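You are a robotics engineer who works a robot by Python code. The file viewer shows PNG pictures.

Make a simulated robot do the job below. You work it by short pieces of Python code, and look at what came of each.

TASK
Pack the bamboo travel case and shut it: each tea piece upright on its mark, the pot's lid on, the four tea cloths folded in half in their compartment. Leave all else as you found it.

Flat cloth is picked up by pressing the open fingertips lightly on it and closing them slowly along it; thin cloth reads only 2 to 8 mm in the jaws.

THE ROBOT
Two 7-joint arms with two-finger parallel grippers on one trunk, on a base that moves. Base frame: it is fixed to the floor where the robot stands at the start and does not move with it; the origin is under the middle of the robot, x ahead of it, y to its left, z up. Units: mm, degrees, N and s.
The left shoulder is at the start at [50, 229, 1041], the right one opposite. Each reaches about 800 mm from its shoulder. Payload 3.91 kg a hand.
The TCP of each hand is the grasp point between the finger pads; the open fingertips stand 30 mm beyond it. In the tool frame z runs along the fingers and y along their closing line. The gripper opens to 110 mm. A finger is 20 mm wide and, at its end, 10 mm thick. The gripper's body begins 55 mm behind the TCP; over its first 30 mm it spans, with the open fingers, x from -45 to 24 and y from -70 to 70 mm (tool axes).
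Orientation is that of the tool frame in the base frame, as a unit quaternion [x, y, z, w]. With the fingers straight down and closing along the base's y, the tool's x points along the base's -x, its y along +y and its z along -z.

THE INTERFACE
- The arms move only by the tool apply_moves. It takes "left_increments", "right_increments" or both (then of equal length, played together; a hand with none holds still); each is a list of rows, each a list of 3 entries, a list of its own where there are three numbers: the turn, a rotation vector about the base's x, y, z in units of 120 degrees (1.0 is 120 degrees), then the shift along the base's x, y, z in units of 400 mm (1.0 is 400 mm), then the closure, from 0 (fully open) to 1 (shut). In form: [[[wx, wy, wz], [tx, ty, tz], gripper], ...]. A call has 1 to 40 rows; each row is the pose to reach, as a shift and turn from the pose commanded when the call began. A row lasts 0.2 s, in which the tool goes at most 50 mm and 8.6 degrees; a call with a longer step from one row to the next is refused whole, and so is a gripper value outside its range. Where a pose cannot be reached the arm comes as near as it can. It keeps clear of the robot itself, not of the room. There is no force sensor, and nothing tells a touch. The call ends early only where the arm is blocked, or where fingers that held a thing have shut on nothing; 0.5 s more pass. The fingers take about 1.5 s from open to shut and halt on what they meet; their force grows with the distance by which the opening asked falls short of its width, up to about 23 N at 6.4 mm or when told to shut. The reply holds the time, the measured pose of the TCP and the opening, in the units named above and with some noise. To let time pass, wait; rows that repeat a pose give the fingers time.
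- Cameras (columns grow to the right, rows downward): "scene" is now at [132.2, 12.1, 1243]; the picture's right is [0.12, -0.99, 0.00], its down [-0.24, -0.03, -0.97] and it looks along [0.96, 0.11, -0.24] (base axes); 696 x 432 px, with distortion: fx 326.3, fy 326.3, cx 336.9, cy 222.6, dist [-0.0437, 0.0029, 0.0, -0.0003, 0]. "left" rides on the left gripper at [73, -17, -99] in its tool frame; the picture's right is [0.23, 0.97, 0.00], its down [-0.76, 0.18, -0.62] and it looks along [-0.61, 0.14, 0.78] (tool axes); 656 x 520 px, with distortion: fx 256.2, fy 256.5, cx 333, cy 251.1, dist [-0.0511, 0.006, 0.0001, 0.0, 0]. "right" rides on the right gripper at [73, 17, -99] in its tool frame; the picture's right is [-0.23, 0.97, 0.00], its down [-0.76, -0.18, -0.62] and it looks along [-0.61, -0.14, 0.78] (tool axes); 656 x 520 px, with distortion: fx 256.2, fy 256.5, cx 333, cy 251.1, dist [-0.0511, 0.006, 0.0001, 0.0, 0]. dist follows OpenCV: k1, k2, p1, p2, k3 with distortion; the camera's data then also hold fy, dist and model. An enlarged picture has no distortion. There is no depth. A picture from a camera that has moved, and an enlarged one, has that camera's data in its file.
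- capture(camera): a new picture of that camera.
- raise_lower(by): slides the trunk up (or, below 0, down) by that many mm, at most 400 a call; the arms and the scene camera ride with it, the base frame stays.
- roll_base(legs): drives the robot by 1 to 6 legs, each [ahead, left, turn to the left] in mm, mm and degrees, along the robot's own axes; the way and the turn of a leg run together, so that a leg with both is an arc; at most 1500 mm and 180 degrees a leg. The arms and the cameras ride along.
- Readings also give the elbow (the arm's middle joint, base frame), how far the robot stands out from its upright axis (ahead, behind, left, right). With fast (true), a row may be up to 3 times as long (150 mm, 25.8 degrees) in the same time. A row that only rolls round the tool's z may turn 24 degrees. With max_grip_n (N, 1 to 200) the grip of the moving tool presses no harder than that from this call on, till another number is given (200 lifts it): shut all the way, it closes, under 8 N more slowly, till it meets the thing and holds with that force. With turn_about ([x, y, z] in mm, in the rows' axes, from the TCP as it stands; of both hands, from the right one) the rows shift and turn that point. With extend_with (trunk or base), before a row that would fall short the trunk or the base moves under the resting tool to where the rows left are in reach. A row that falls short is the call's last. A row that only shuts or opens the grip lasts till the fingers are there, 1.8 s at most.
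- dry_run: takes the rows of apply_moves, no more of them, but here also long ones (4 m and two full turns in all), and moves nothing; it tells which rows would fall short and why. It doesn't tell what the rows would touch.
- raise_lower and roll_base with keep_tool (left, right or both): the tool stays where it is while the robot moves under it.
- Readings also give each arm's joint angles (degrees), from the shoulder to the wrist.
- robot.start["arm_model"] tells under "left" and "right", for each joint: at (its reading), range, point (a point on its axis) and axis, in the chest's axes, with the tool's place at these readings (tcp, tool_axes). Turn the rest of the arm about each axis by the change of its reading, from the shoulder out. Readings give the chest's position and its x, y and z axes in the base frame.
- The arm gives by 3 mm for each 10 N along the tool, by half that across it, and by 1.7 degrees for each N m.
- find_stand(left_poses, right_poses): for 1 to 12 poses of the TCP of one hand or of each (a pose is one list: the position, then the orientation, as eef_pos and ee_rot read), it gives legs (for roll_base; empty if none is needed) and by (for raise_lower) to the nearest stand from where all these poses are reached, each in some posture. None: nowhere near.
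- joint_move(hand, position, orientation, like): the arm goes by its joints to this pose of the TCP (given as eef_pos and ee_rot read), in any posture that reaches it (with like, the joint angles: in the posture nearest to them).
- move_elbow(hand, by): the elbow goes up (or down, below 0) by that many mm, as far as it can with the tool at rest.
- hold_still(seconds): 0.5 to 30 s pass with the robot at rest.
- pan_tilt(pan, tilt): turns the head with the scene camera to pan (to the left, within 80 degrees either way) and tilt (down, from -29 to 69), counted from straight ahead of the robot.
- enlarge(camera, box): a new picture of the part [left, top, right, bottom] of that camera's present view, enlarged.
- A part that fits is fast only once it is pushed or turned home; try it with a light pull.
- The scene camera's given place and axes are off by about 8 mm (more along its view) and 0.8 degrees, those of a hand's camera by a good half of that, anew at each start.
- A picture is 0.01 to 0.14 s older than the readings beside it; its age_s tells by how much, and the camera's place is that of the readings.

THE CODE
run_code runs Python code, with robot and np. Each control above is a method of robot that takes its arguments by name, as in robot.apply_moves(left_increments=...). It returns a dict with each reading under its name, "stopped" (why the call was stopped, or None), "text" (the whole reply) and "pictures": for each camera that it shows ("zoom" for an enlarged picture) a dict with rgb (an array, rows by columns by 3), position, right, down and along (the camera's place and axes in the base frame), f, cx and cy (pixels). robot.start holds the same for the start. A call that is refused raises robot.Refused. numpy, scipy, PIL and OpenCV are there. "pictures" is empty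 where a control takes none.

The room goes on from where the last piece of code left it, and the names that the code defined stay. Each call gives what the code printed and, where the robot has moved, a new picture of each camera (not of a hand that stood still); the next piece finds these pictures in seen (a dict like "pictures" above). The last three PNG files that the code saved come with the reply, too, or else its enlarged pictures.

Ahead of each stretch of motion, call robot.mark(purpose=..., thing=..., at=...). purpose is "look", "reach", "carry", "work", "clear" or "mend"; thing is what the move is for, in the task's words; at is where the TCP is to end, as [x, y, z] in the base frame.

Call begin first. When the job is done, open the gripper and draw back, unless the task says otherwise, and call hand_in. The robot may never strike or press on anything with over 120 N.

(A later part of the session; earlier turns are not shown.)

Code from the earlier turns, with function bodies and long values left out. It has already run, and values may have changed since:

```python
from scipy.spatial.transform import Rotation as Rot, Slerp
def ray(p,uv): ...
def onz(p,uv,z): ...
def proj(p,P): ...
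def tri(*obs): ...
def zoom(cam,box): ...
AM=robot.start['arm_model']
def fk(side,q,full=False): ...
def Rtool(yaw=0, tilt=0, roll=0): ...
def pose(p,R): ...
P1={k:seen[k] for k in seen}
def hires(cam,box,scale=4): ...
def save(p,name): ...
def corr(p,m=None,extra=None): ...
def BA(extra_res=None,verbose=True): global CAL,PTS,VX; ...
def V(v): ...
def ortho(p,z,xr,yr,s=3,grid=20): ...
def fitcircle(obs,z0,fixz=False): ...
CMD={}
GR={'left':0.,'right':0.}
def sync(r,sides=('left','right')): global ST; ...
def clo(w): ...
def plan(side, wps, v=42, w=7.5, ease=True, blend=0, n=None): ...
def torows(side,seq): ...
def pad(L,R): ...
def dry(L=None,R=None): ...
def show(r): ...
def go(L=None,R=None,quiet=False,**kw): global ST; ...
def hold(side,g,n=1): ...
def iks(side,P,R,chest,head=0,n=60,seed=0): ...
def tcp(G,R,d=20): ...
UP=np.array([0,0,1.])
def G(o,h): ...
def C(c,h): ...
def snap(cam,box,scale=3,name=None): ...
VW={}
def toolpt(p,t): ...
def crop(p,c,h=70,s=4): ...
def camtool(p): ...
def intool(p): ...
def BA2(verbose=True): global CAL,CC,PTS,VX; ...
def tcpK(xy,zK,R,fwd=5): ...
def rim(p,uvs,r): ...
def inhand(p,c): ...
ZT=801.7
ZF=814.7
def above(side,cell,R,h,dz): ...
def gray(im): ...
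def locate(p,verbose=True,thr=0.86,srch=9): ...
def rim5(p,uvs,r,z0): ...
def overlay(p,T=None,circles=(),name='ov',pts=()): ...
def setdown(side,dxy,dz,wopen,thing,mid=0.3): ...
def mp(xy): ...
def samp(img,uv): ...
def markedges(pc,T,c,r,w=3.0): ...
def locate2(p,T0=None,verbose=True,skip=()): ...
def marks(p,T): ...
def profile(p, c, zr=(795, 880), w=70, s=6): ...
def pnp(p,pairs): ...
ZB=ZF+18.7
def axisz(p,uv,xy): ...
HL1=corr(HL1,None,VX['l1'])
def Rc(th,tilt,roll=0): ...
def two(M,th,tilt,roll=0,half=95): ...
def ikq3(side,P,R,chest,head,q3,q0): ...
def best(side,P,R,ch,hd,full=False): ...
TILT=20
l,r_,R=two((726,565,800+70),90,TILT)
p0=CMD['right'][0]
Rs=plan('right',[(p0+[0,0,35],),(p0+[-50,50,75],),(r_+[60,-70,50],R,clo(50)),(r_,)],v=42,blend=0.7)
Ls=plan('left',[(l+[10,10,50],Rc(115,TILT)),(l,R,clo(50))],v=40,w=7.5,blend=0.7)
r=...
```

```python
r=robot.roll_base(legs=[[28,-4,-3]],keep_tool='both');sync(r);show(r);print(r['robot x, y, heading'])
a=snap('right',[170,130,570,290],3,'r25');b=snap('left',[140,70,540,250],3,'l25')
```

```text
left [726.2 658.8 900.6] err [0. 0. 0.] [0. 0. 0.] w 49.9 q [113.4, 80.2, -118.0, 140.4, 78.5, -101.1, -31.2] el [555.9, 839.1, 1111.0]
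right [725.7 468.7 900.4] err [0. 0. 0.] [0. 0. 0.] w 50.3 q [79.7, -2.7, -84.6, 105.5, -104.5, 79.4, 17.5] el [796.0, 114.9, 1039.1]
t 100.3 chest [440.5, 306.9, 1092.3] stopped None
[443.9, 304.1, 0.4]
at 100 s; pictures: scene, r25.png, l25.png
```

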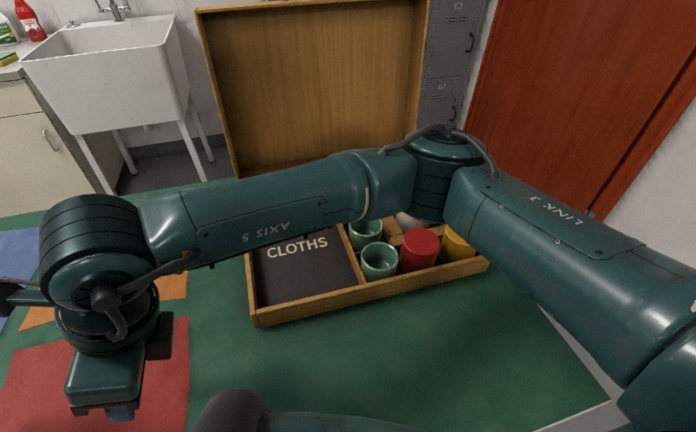

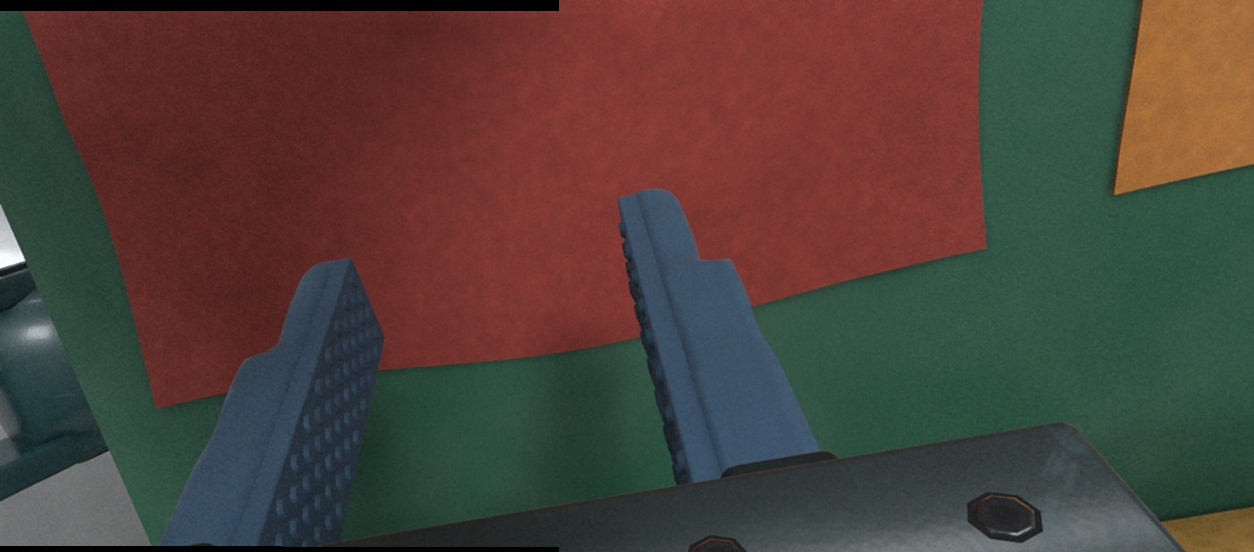

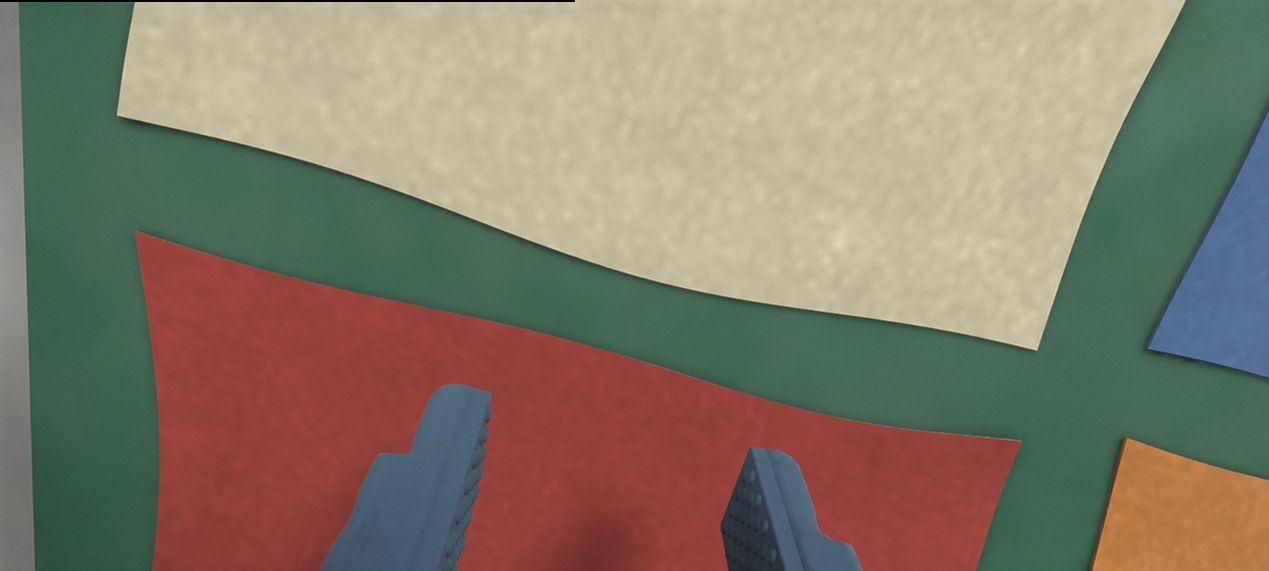

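```python
def edge(p,a,b,Ls=249.6):
    pc=corr(p);o=pc['position'];A_,B_=onz(pc,a,800),onz(pc,b,800);s=Ls/np.linalg.norm(A_-B_)
    A_,B_=o+(A_-o)*s,o+(B_-o)*s;print(p['cam'],A_,B_,'mid',(A_+B_)/2);return A_,B_
ra,rb=edge(VW['r25'],(157,408),(987,249))
la,lb=edge(VW['l25'],(134,230),(1021,440))
edge(VW['l25'],(117,116),(1038,351))
for nm,p,z in (('r',VW['r25'],ra[2]),('l',VW['l25'],la[2])):
    pc=corr(p)
    pts=[(500,360),(100,200),(978,100),(27,15),(983,5)] if nm=='r' else [(560,336),(159,430),(975,570),(154,568)]
    print([onz(pc,uv,z)[:2] for uv in pts])
```

```text
right [601.4 448.9 799.4] [851.  446.6 799.4] mid [726.2 447.7 799.4]
left [602.4 691.3 803.9] [852.  689.2 803.9] mid [727.2 690.2 803.9]
left [597.7 716.2 803.3] [847.3 714.2 803.3] mid [722.5 715.2 803.3]
[array([712.8, 442.5]), array([608.5, 513.7]), array([850.1, 486.1]), array([607.7, 564.4]), array([852.1, 508.4])]
[array([712.2, 689.1]), array([610. , 641.7]), array([853.3, 647.7]), array([609.9, 601.1])]
at 100 s; pictures: none, as the robot has not moved
```

```python
Rp=Rc(90,TILT);kk=Rp.apply([-10,0,30])
KL=np.array([728.5,660.5,803.6-1.2]);KR=np.array([727.5,474.5,799.4-1.2])
robot.mark(purpose='reach',thing='red tea cloth',at=[float(a) for a in KR-kk])
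def down(side,K): return plan(side,[(K-kk+12*UP,Rp)],v=25)
Ls,Rs=pad(down('left',KL),down('right',KR))
Ls+=[(KL-kk+h*UP,Rp,GR['left']) for h in (6,2,0)];Rs+=[(KR-kk+h*UP,Rp,GR['right']) for h in (6,2,0)]
r=go(Ls,Rs)
a=snap('right',[230,130,430,290],4,'r26');b=snap('left',[230,130,430,290],4,'l26')
```

```text
left [728.4 659.7 834.7] err [-0.1  0.1  0.7] [-0.   0.1 -0.1] w 49.9 q [102.8, 77.6, -123.3, 137.5, 66.7, -91.7, -28.2] el [570.9, 836.0, 1099.9]
right [727.5 473.2 830.6] err [ 0.  -0.4  0.8] [-0.1 -0.   0.2] w 50.3 q [73.5, -2.7, -92.2, 102.2, -111.8, 73.0, 15.8] el [786.9, 114.0, 1003.9]
t 102.0 chest [440.4, 306.6, 1092.3] stopped None
at 102 s; pictures: scene, right, left, r26.png, l26.png
```

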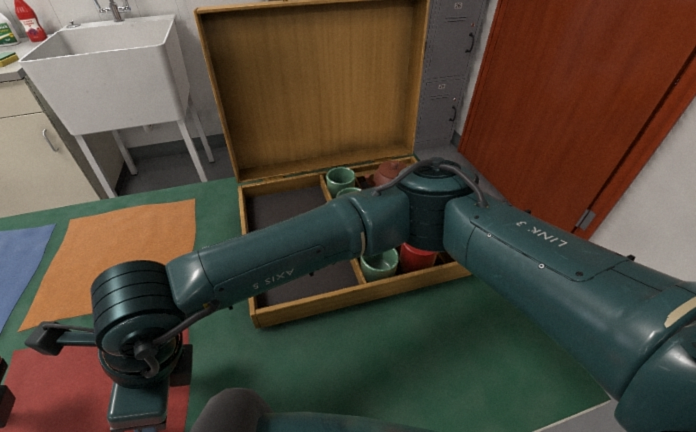

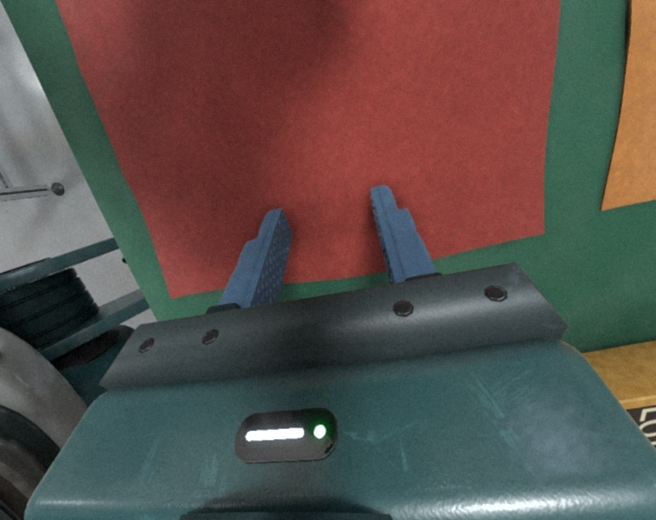

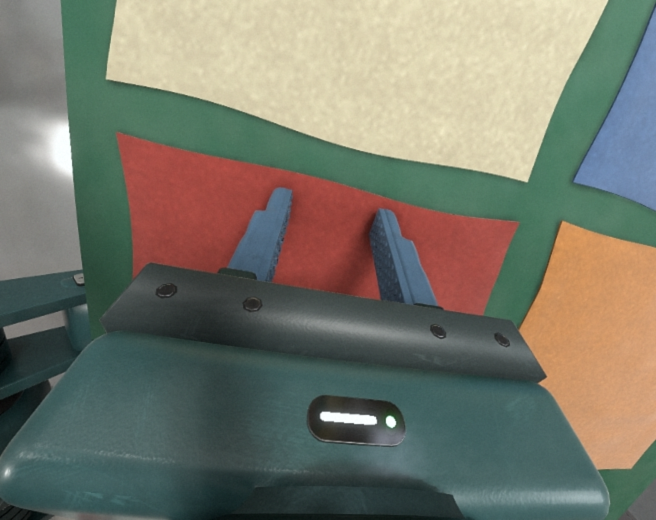

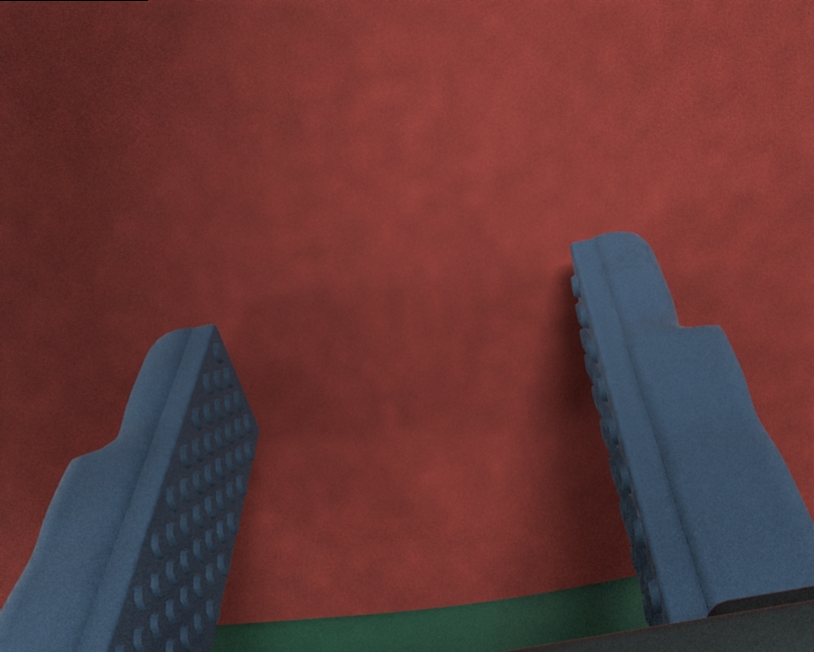

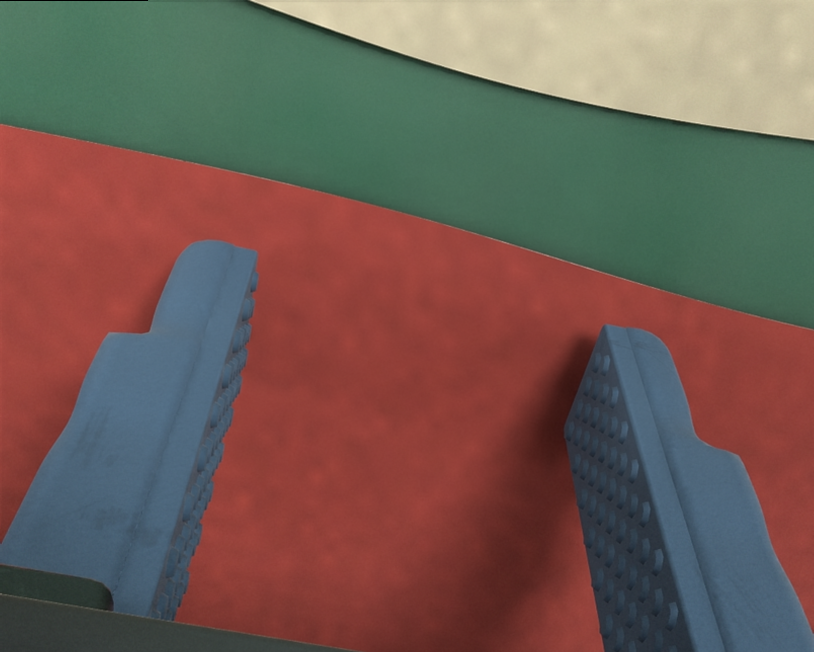

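```python
robot.mark(purpose='work',thing='red tea cloth',at=[float(a) for a in KR-kk])
def pinch(side,dz=-0.8,w0=50):
    p,R=CMD[side];ws=[w0-4,40,34,28,22,16,10,0]
    return [(p+dz*UP,R,clo(w)) for w in ws]
r=go(pinch('left'),pinch('right'))
a=snap('right',[130,30,560,300],2.5,'r27');b=snap('left',[100,60,560,300],2.5,'l27')
```

```text
left [727.  659.3 834.5] err [-1.5 -0.3  1.3] [-0.1  0.3 -0. ] w 2.3 q [102.6, 77.7, -123.2, 137.6, 66.8, -91.7, -28.2] el [570.9, 836.0, 1099.9]
right [726.4 473.6 831.4] err [-1.1 -0.   2.4] [ 0.   0.2 -0.1] w 2.3 q [73.4, -2.6, -92.1, 102.3, -111.7, 72.9, 16.0] el [787.0, 113.9, 1003.1]
t 110.0 chest [440.0, 306.5, 1092.3] stopped None
at 110 s; pictures: scene, right, left, r27.png, l27.png
```

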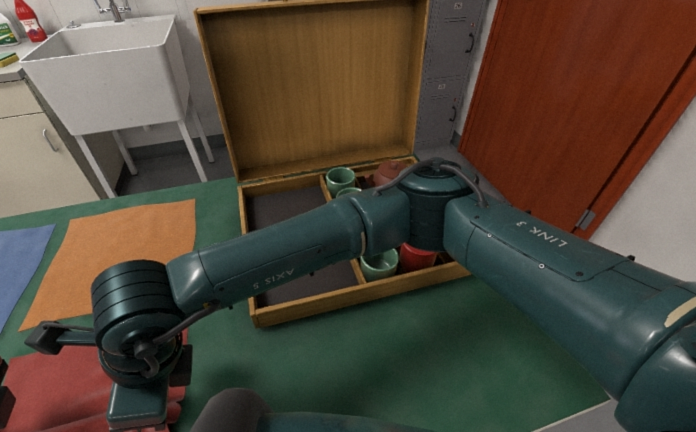

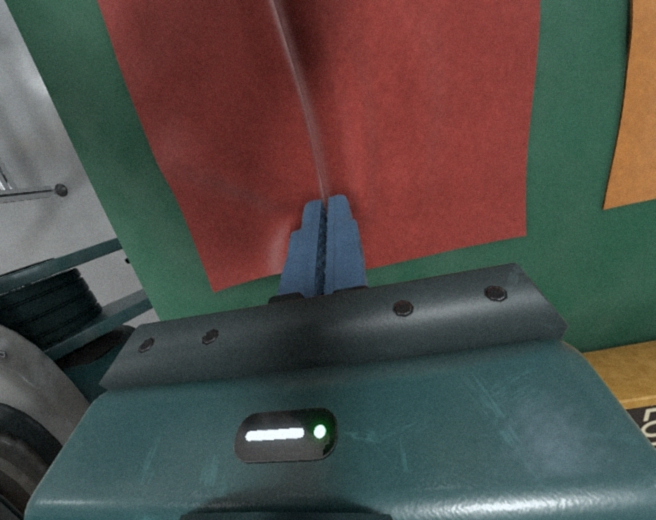

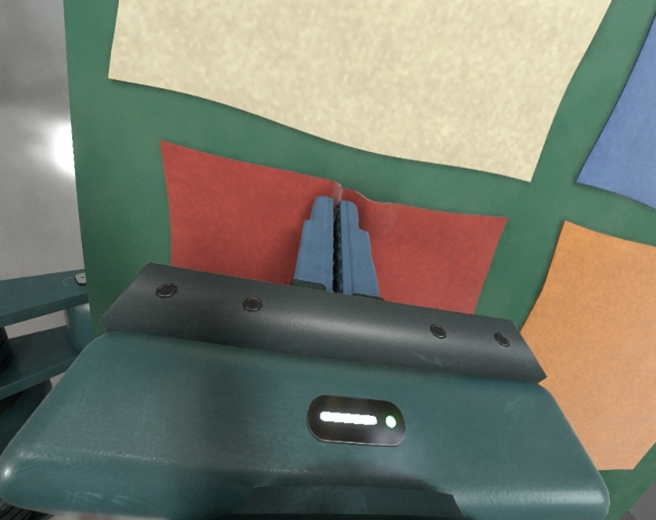

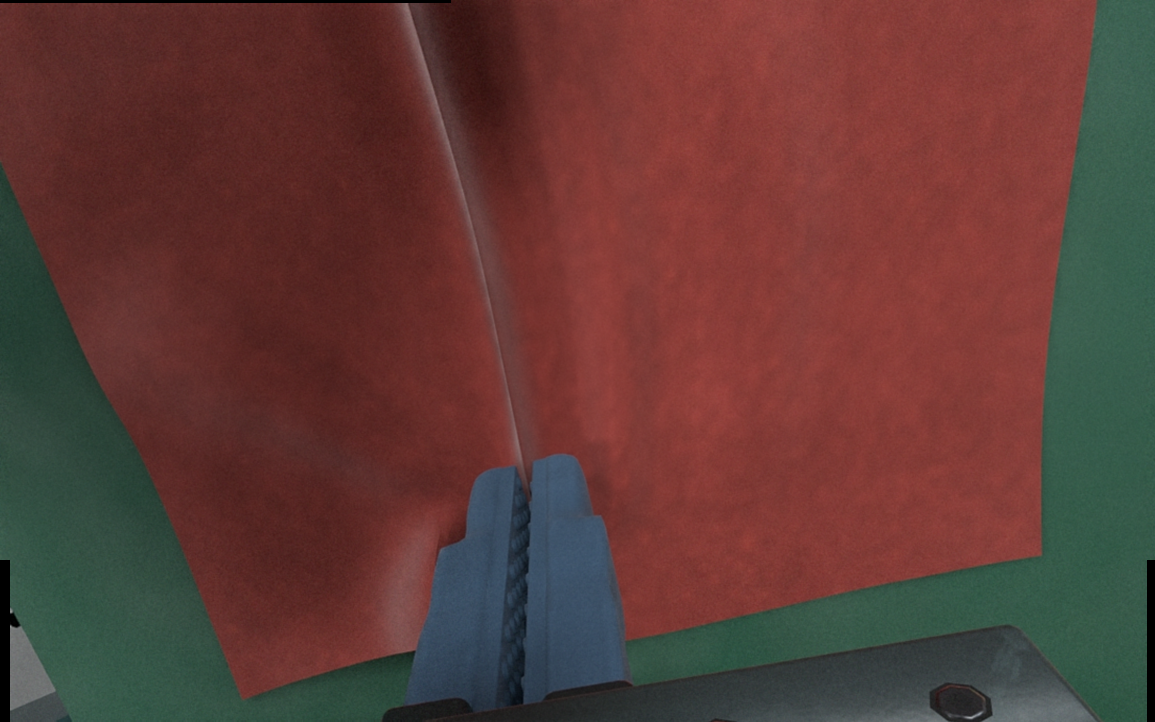

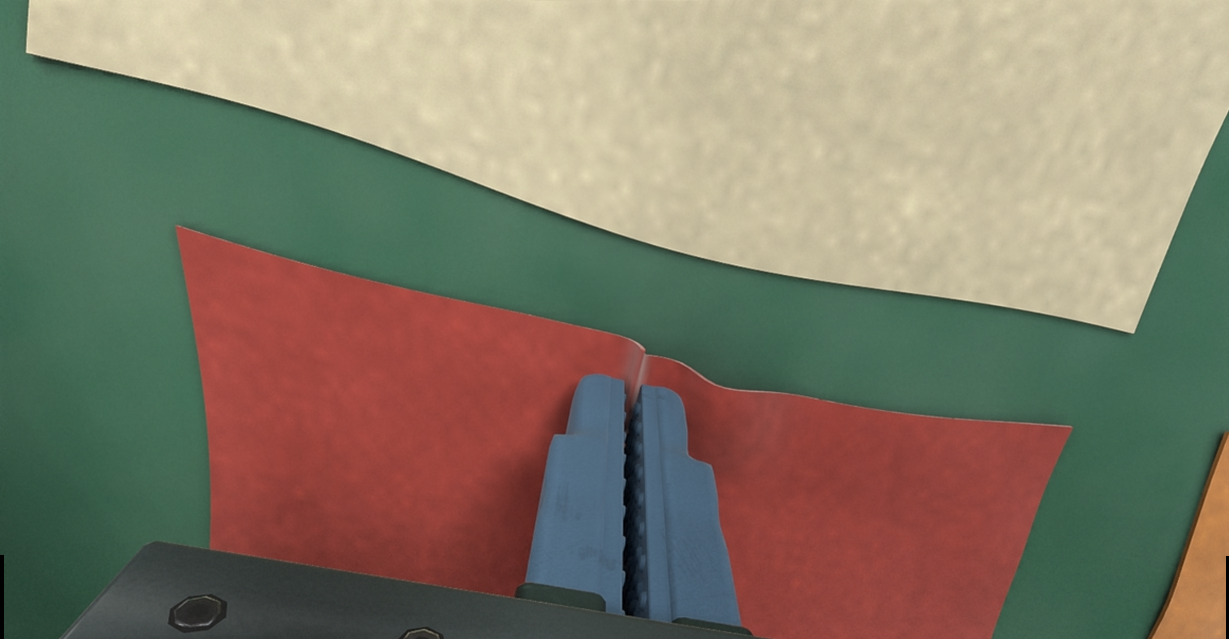

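```python
pr_,pl_=corr(VW['r27']),corr(VW['l27'])
print('right',onz(pr_,(244,699),799.4),onz(pr_,(1041,556),799.4),'was',ra,rb)
print('left',onz(pl_,(177,226),803.9),onz(pl_,(1072,427),803.9),'was',la,lb)
a=snap('right',[270,150,390,260],6,'r28');b=snap('left',[280,150,400,260],6,'l28')
```

```text
right [634.4 447.3 799.4] [837.8 446.9 799.4] was [601.4 448.9 799.4] [851.  446.6 799.4]
left [625.9 691.  803.9] [840.4 690.2 803.9] was [602.4 691.3 803.9] [852.  689.2 803.9]
at 110 s; pictures: r28.png, l28.png
```

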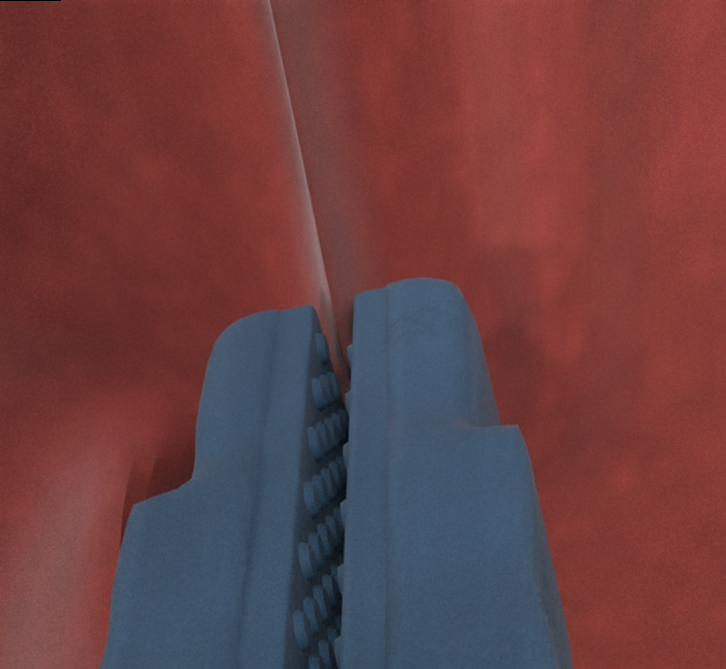

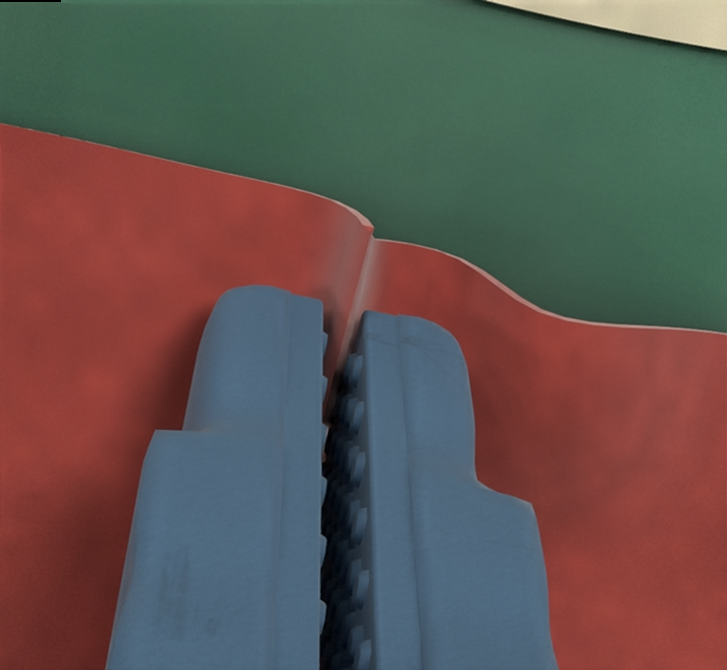

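```python
def cplan(keys,v=30,w=7,blend=0.6,n=None,g=None):
    # keys: (M, th, roll, offL, offR, half); first key is the present state
    A_=np.array([np.r_[k[0],k[1],k[2],k[3],k[4],k[5]] for k in keys],float)
    c=[max((np.linalg.norm(A_[i+1,:3]-A_[i,:3])+abs(np.radians(A_[i+1,3]-A_[i,3]))*60)/v,np.hypot(A_[i+1,3]-A_[i,3],A_[i+1,4]-A_[i,4])/w,1e-3) for i in range(len(A_)-1)]
    T=np.r_[0,np.cumsum(c)];tot=T[-1];n=n or int(np.ceil(tot+1.8));vel=np.ones(n);vel[0]=.4
    if n>3: vel[1]=.8;vel[-1]=.3;vel[-2]=.65
    ts=np.cumsum(vel)/vel.sum()*tot;L=[];R=[]
    for t in ts:
        t=min(t,tot);h=min(blend,t,tot-t);tt=np.linspace(t-h,t+h,9);s=np.array([np.interp(tt,T,A_[:,k]).mean() for k in range(A_.shape[1])])
        l,r_,Rr_=two(s[:3],s[3],TILT,s[4],s[11]);L.append((l+s[5:8],Rr_,GR['left'] if g is None else g));R.append((r_+s[8:11],Rr_,GR['right'] if g is None else g))
    return L,R
def startkey(KL,KR,th=90):
    M=(KL+KR)/2;ax=np.array([np.cos(np.radians(th)),np.sin(np.radians(th)),0]);return (M,th,0,KL-M-96*ax,KR-M+96*ax,96)
K0=startkey(KL,KR);oL,oR=K0[3],K0[4]
K1=(K0[0]+[0,0,50],90,0,oL,oR,96);K2=(K0[0]+[30,-20,135],84,0,oL,oR,96)
Ls,Rs=cplan([K0,K1,K2],v=20)
r=dry(Ls,Rs)
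if 'every row' in r['text']:
    robot.mark(purpose='work',thing='red tea cloth',at=[float(a) for a in Rs[-1][0]])
    r=go(Ls,Rs);KC=K2
```

```text
every row is in reach
left [769.  639.  969.5] err [ 0.6 -0.1  0.5] [-0.1  0.4 -0.1] w 2.3 q [119.9, 70.9, -110.1, 132.6, 90.7, -105.8, -38.1] el [595.0, 824.1, 1144.9]
right [747.7 453.5 965.3] err [ 0.3 -0.7  0.5] [-0.  -0.1  0.3] w 2.3 q [85.8, -0.6, -77.1, 105.3, -97.8, 84.9, 20.9] el [801.1, 103.1, 1074.1]
t 112.3 chest [440.7, 307.0, 1091.9] stopped None
at 112 s; pictures: scene, right, left
```

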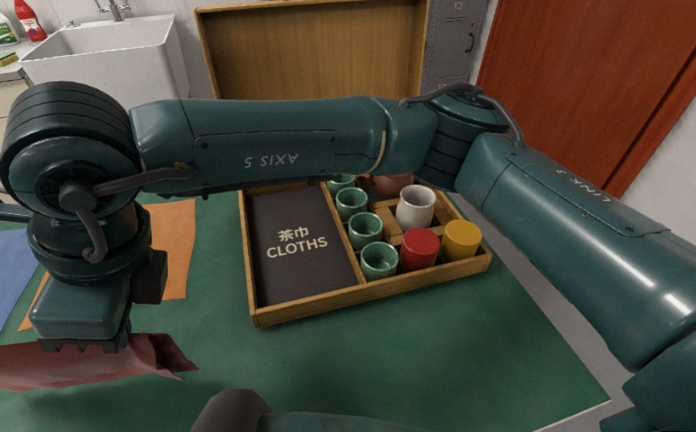

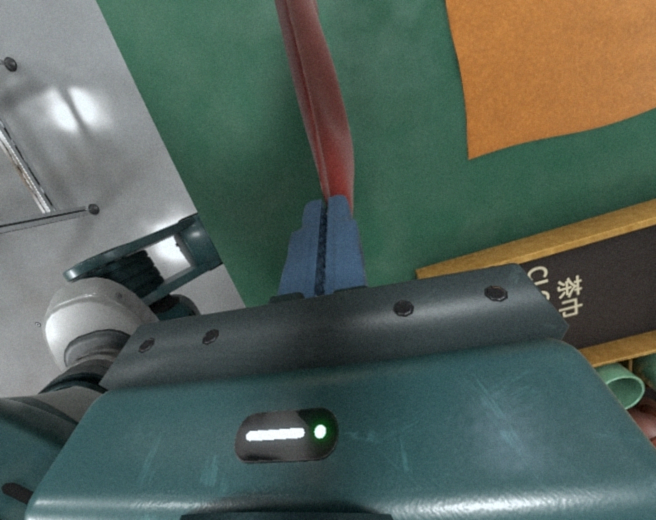

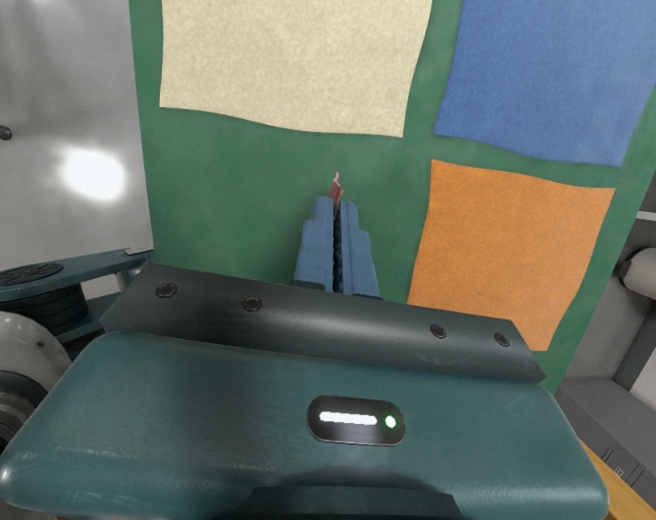

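```python
b=hires('scene',[0,290,230,420],4);save(b,'s29')
a=snap('right',[230,0,430,260],3,'r29');b=snap('left',[280,130,400,240],6,'l29')
```

```text
at 114 s; pictures: s29.png, r29.png, l29.png
```

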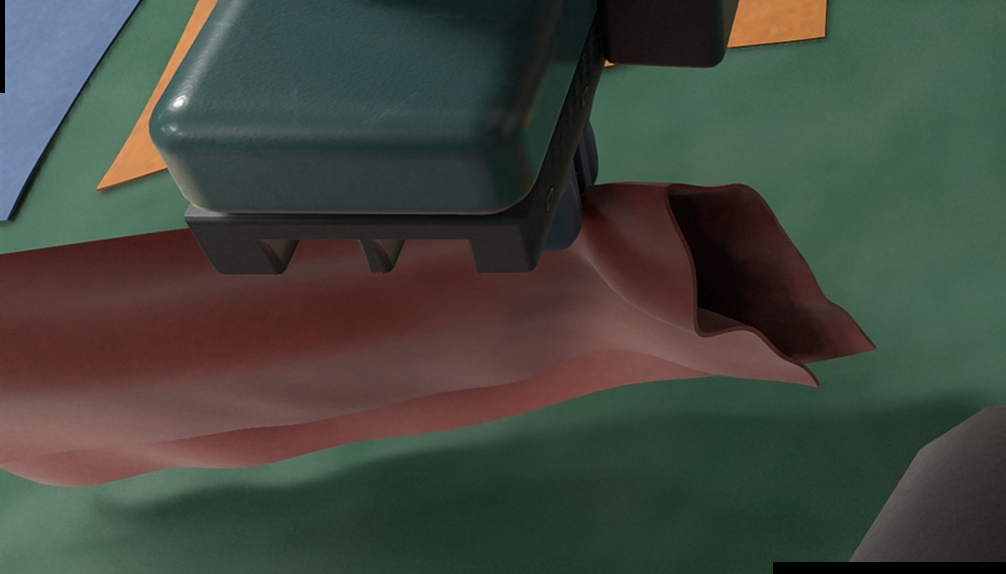

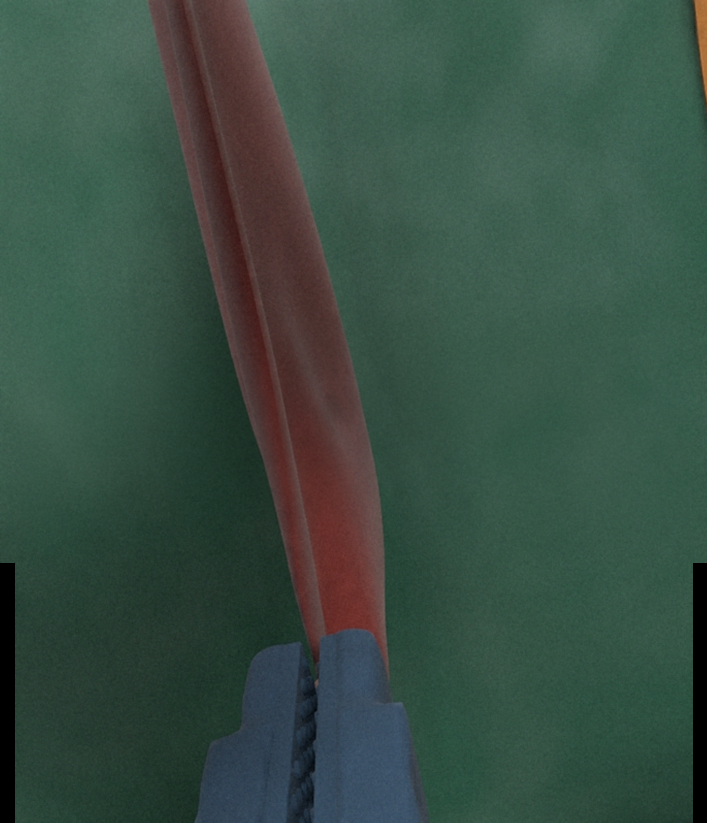

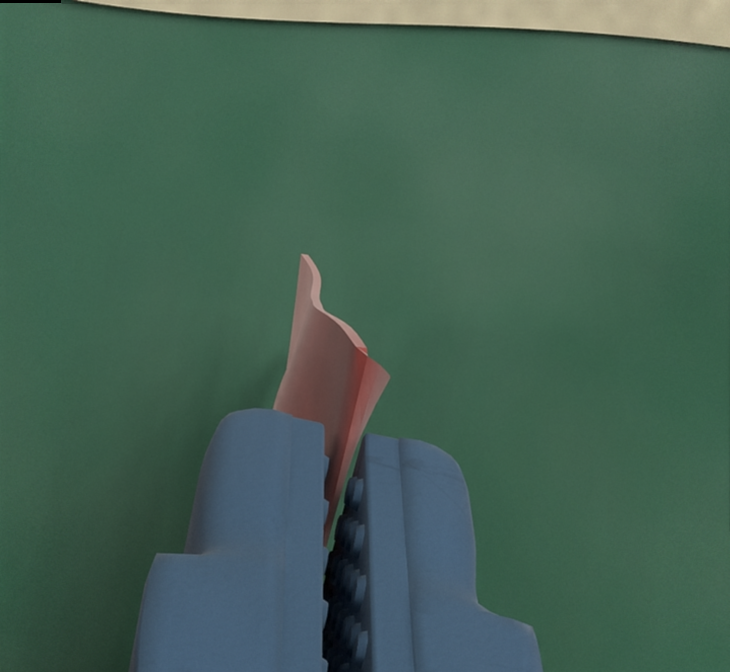

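```python
bL=np.array([3,-5.5,-1.]);bR=np.array([3.7,1.5,-5.])
mid=lambda a,b:(np.array(a)+np.array(b))/2
K3=(np.array([880,440,980.]),42,2,mid(oL,bL),mid(oR,bR),95.5);K4=(np.array([952,290,982.]),3,8,bL,bR,95);K5=(np.array([952,228,958.]),1,12,bL,bR,95)
Ls,Rs=cplan([KC,K3,K4,K5],v=28,w=6,blend=1.0)
print(len(Ls))
r=dry(Ls,Rs)
if 'every row' in r['text']:
    robot.mark(purpose='carry',thing='red tea cloth',at=[float(a) for a in Rs[-1][0]])
    r=go(Ls,Rs);KC=K5
    b=hires('scene',[220,130,400,340],3);save(b,'s30')
    a=snap('right',[100,0,560,320],2,'r30');b=snap('left',[100,0,560,320],2,'l30')
```

```text
20
every row is in reach
left [1048.7  230.6  988.4] err [-0.3 -0.1  0.5] [ 0.1  0.2 -0.2] w 2.3 q [100.0, -3.6, -93.7, 51.2, 90.2, -72.1, -121.3] el [792.9, 498.9, 1144.0]
right [860.5 234.3 983.4] err [ 0.8 -0.1 -0.5] [-0.2 -0.   0.2] w 2.3 q [103.3, 24.3, -91.1, 114.3, -97.8, 100.2, 85.1] el [775.2, -28.9, 1158.8]
t 118.5 chest [440.7, 307.3, 1092.3] stopped None
at 119 s; pictures: scene, right, left, s30.png, r30.png, l30.png
```

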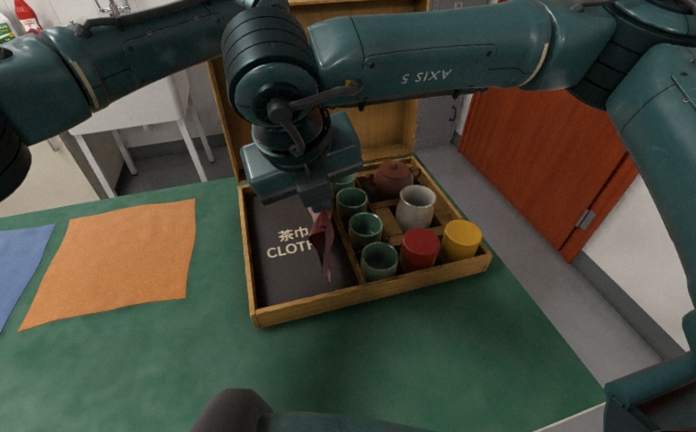

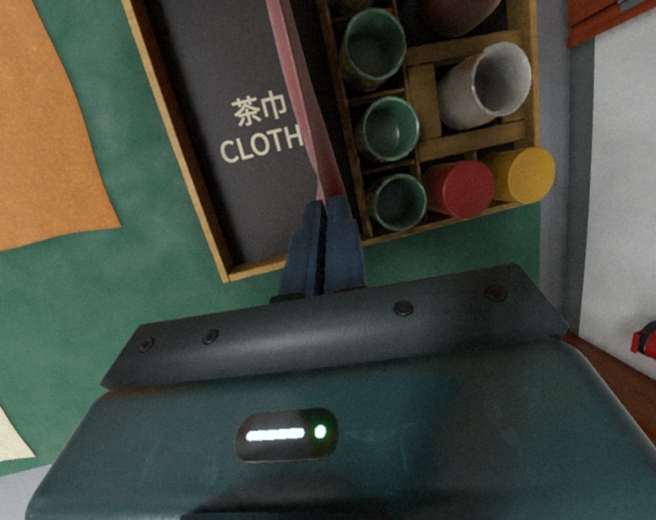

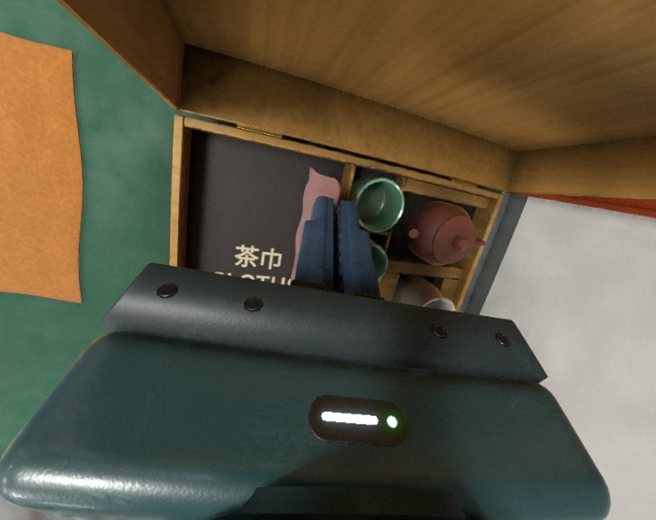

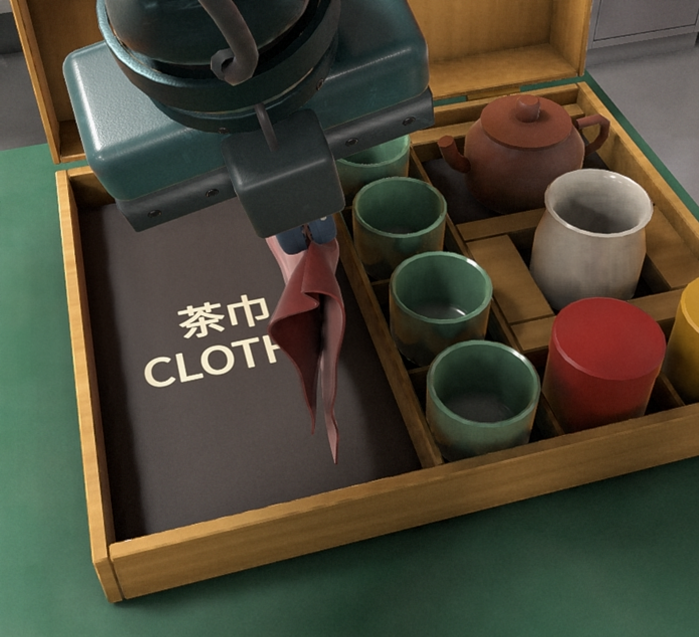

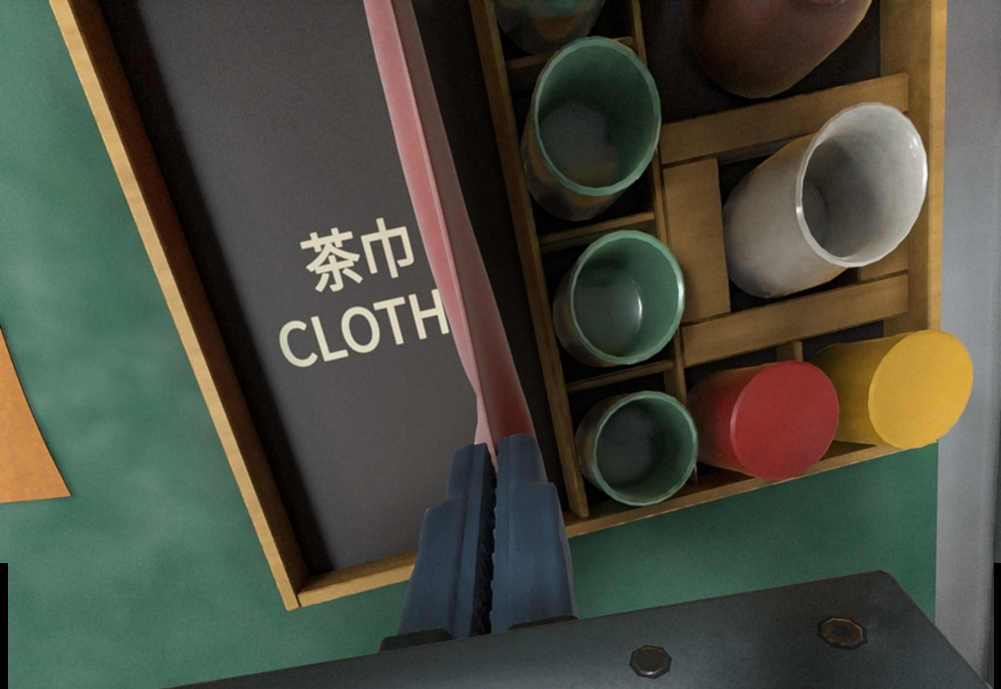

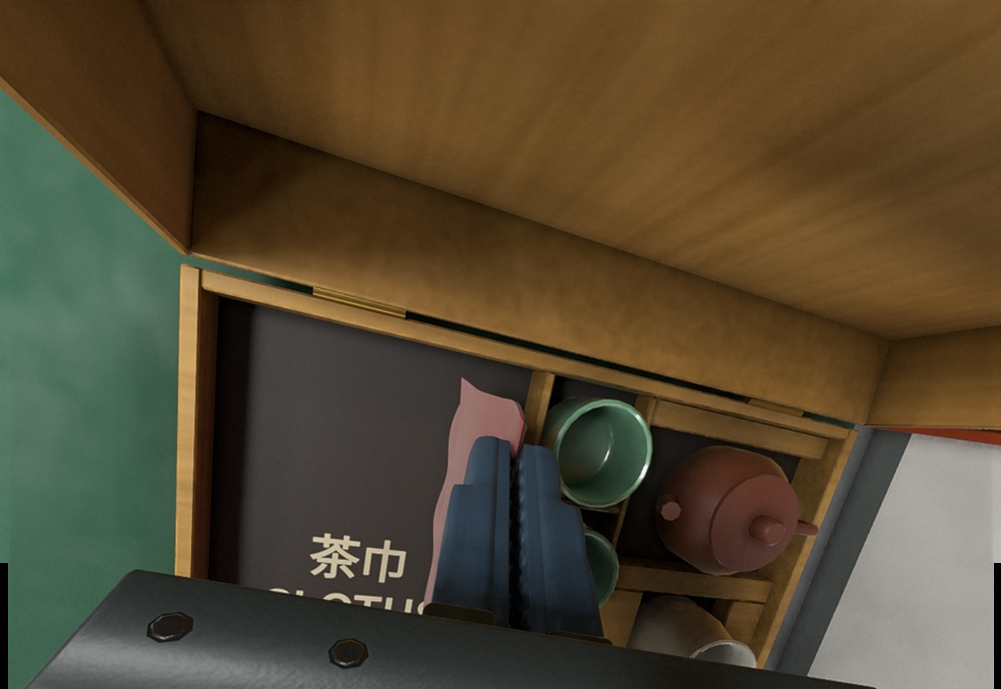

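```python
Tr=locate(VW['r30']);Tl=locate(VW['l30'])
for nm,T,P in (('R',Tr,[857,260,ZF]),('L',Tl,[1047,262,ZF])): print(nm,T(np.array(P,float))-P)
Tl2=pnp(VW['l30'],[(PTS['cBL'],(180,263)),(PTS['cBR'],(857,428)),(Tl and np.r_[mp([1097.7,113.6]),ZB],(647,398))])
print('L2',Tl2([1047,262,ZF])-[1047,262,ZF])
print('cFL seen by R',onz(corr(VW['r30']),(288,611),836.5),PTS['cFL'])
S30=corr(hires('scene',[220,130,400,340],3));
for uv in [(313,433),(335,463)]:
    o,d=ray(S30,uv);print([o+d*(x-o[0])/d[0] for x in (828,835)])
print('cFL scene',onz(S30,(97,562),841))
o,d=ray(corr(VW['l30']),(461,378));print([o+d*(z-o[2])/d[2] for z in (835,845,855)])
```

```text
patches 13 inliers 10 T [3.86, 2.27, -2.24, -0.02, -0.19, -0.0] span [931.   64.3 814.7] [965.  299.  814.7]
patches 4 inliers 4 T [1.15, -5.93, 0.81, -0.11, -0.02, 0.01] span [965.  240.  814.7] [965.  282.  814.7]
R [ 4.8  2.2 -2.4]
L [ 1.2 -6.5  0.8]
T [0.44, -5.5, -0.77, -0.3, -0.02, 0.11] res [[-1.0, -1.0], [-4.0, -1.0], [7.0, 2.0]]
L2 [ 0.6 -7.1 -0.7]
cFL seen by R [805.5 347.3 836.5] [803.1 345.5 841.6]
[array([828. , 237.4, 867.1]), array([835. , 236.2, 857.7])]
[array([828. , 227.4, 839.4]), array([835. , 226. , 829.2])]
cFL scene [802.2 344.3 841. ]
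[array([1080. ,  220.1,  835. ]), array([1080.1,  222.1,  845. ]), array([1080.3,  224.1,  855. ])]
at 119 s; pictures: 465_zoom.png, 466_zoom.png
```

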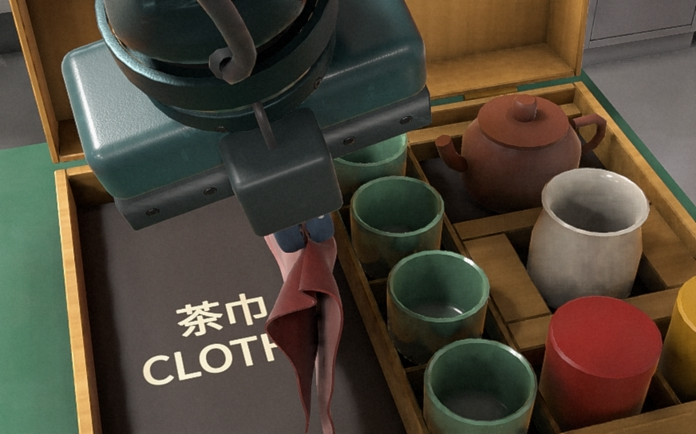

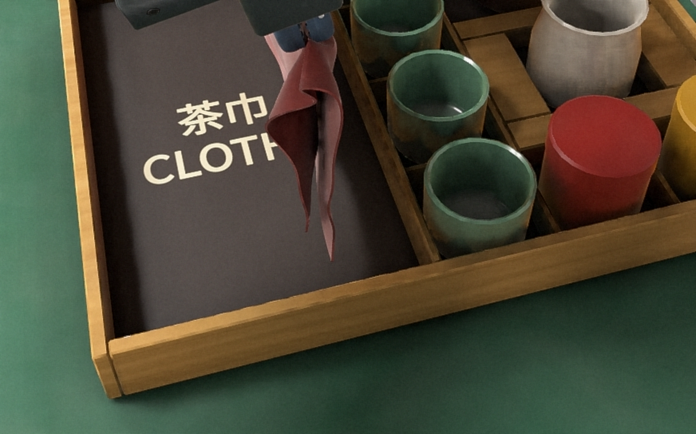

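```python
bL=np.array([1,-6.7,0.]);bR=np.array([4,2,-3.])
def laykeys(x=948.5,dz=0,yend=313):
    return [(np.array([x,y,z+dz]),1,ro,bL,bR,95) for y,z,ro in [(197,944,13),(198,934,13),(236,908,13),(272,874,12),(298,844,11),(yend,823,10)]]
ks=laykeys()
Ls,Rs=cplan([KC]+ks,v=15,w=6,blend=0.6)
print(len(Ls))
r=dry(Ls,Rs)
if 'every row' in r['text']:
    robot.mark(purpose='carry',thing='red tea cloth',at=[float(a) for a in Rs[-1][0]])
    r=go(Ls,Rs);KC=ks[-1]
    b=hires('scene',[220,150,400,340],3);save(b,'s31')
    a=snap('right',[200,0,560,320],2,'r31');b=snap('left',[200,60,560,320],2,'l31')
```

```text
16
every row is in reach
left [1043.   313.1  855.2] err [-0.5 -0.3  1.1] [-0.1 -0.   0.1] w 2.3 q [90.5, 10.7, -103.2, 67.8, 82.1, -59.5, -116.0] el [798.0, 575.9, 1091.1]
right [856.  318.9 851. ] err [-0.6  0.1 -0.1] [-0.1  0.2  0. ] w 2.3 q [89.4, 8.4, -101.4, 103.6, -112.2, 90.6, 94.7] el [801.0, 54.0, 1085.0]
t 123.0 chest [440.3, 307.1, 1092.3] stopped None
at 123 s; pictures: scene, right, left, s31.png, r31.png, l31.png
```

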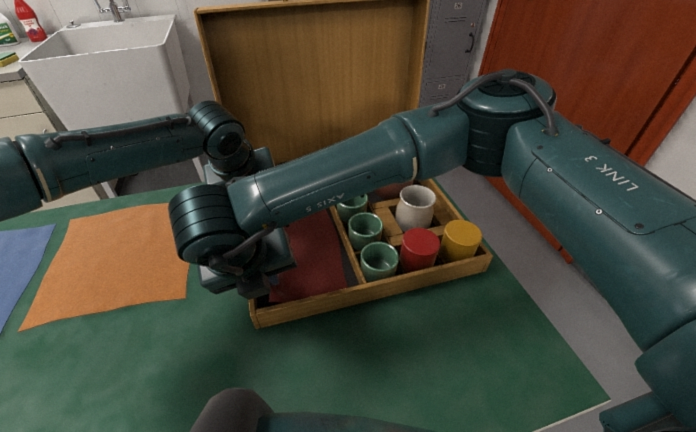

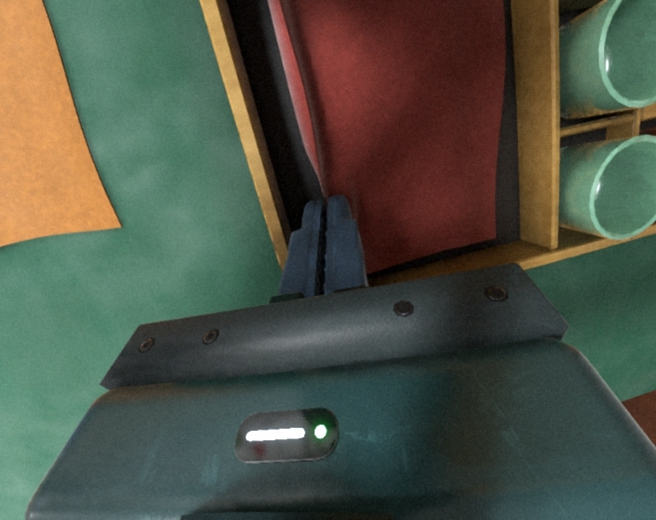

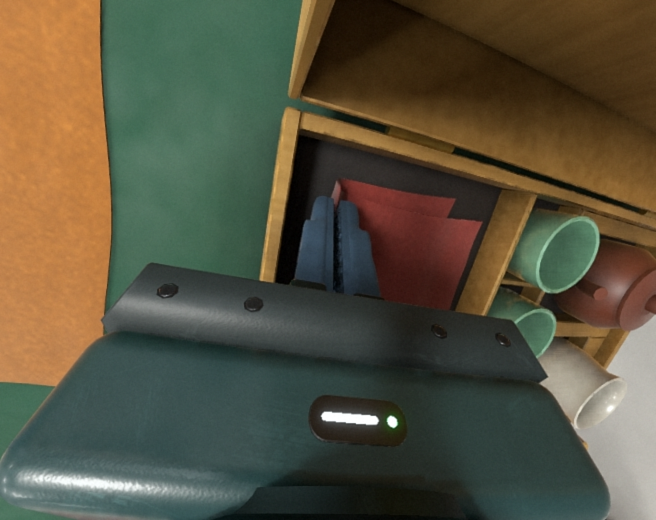

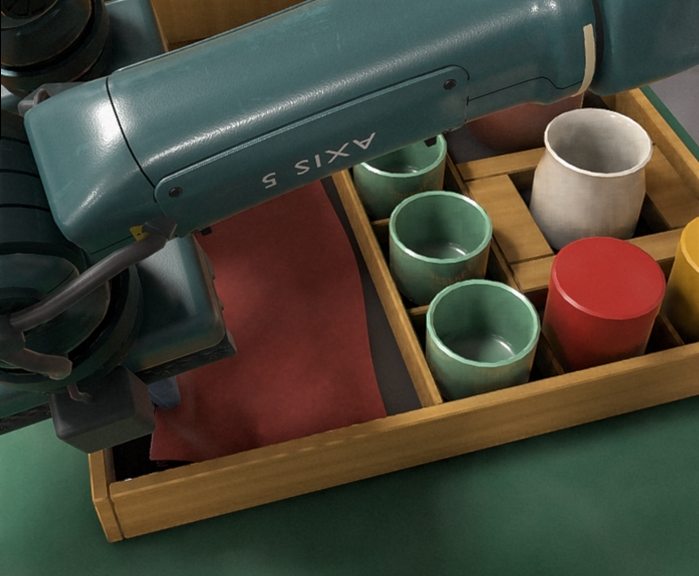

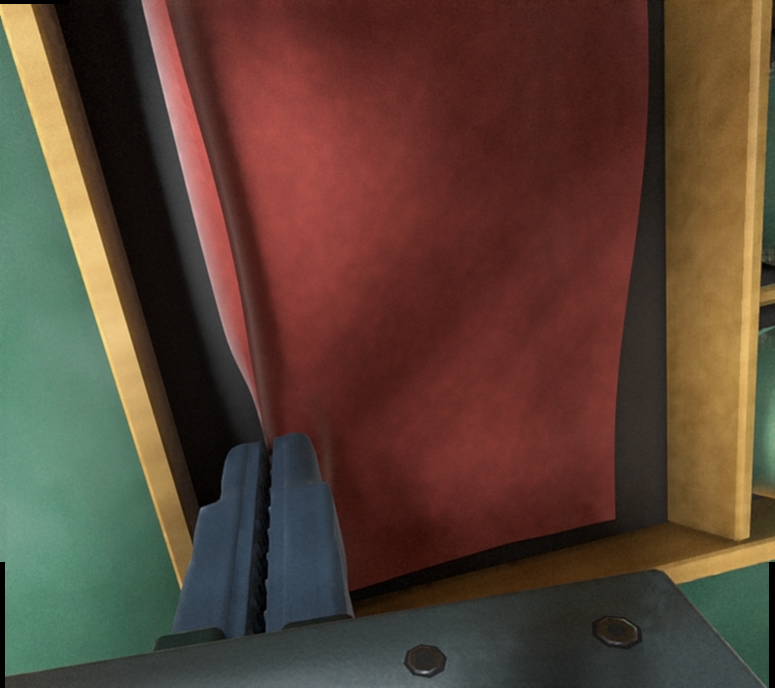

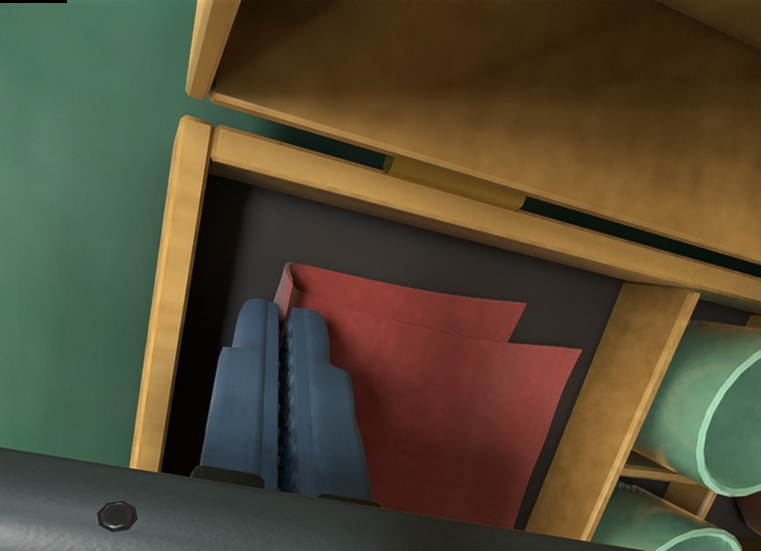

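```python
pl_,pr_=corr(VW['l31']),corr(VW['r31'])
print('far: bottom',onz(pl_,(527,303),816.5),'top',onz(pl_,(582,350),818.5),'fold',onz(pl_,(290,263),824))
print('near top',onz(pr_,(615,519),814.5),onz(pr_,(648,100),815))
b=snap('left',[300,150,500,260],5,'l32');a=snap('right',[330,180,540,300],5,'r32')
```

```text
far: bottom [1080.   218.5  816.5] top [1068.3  188.5  818.5] fold [1074.8  309.8  824. ]
near top [825.1 205.6 814.5] [941.9 195.1 815. ]
at 123 s; pictures: l32.png, r32.png
```

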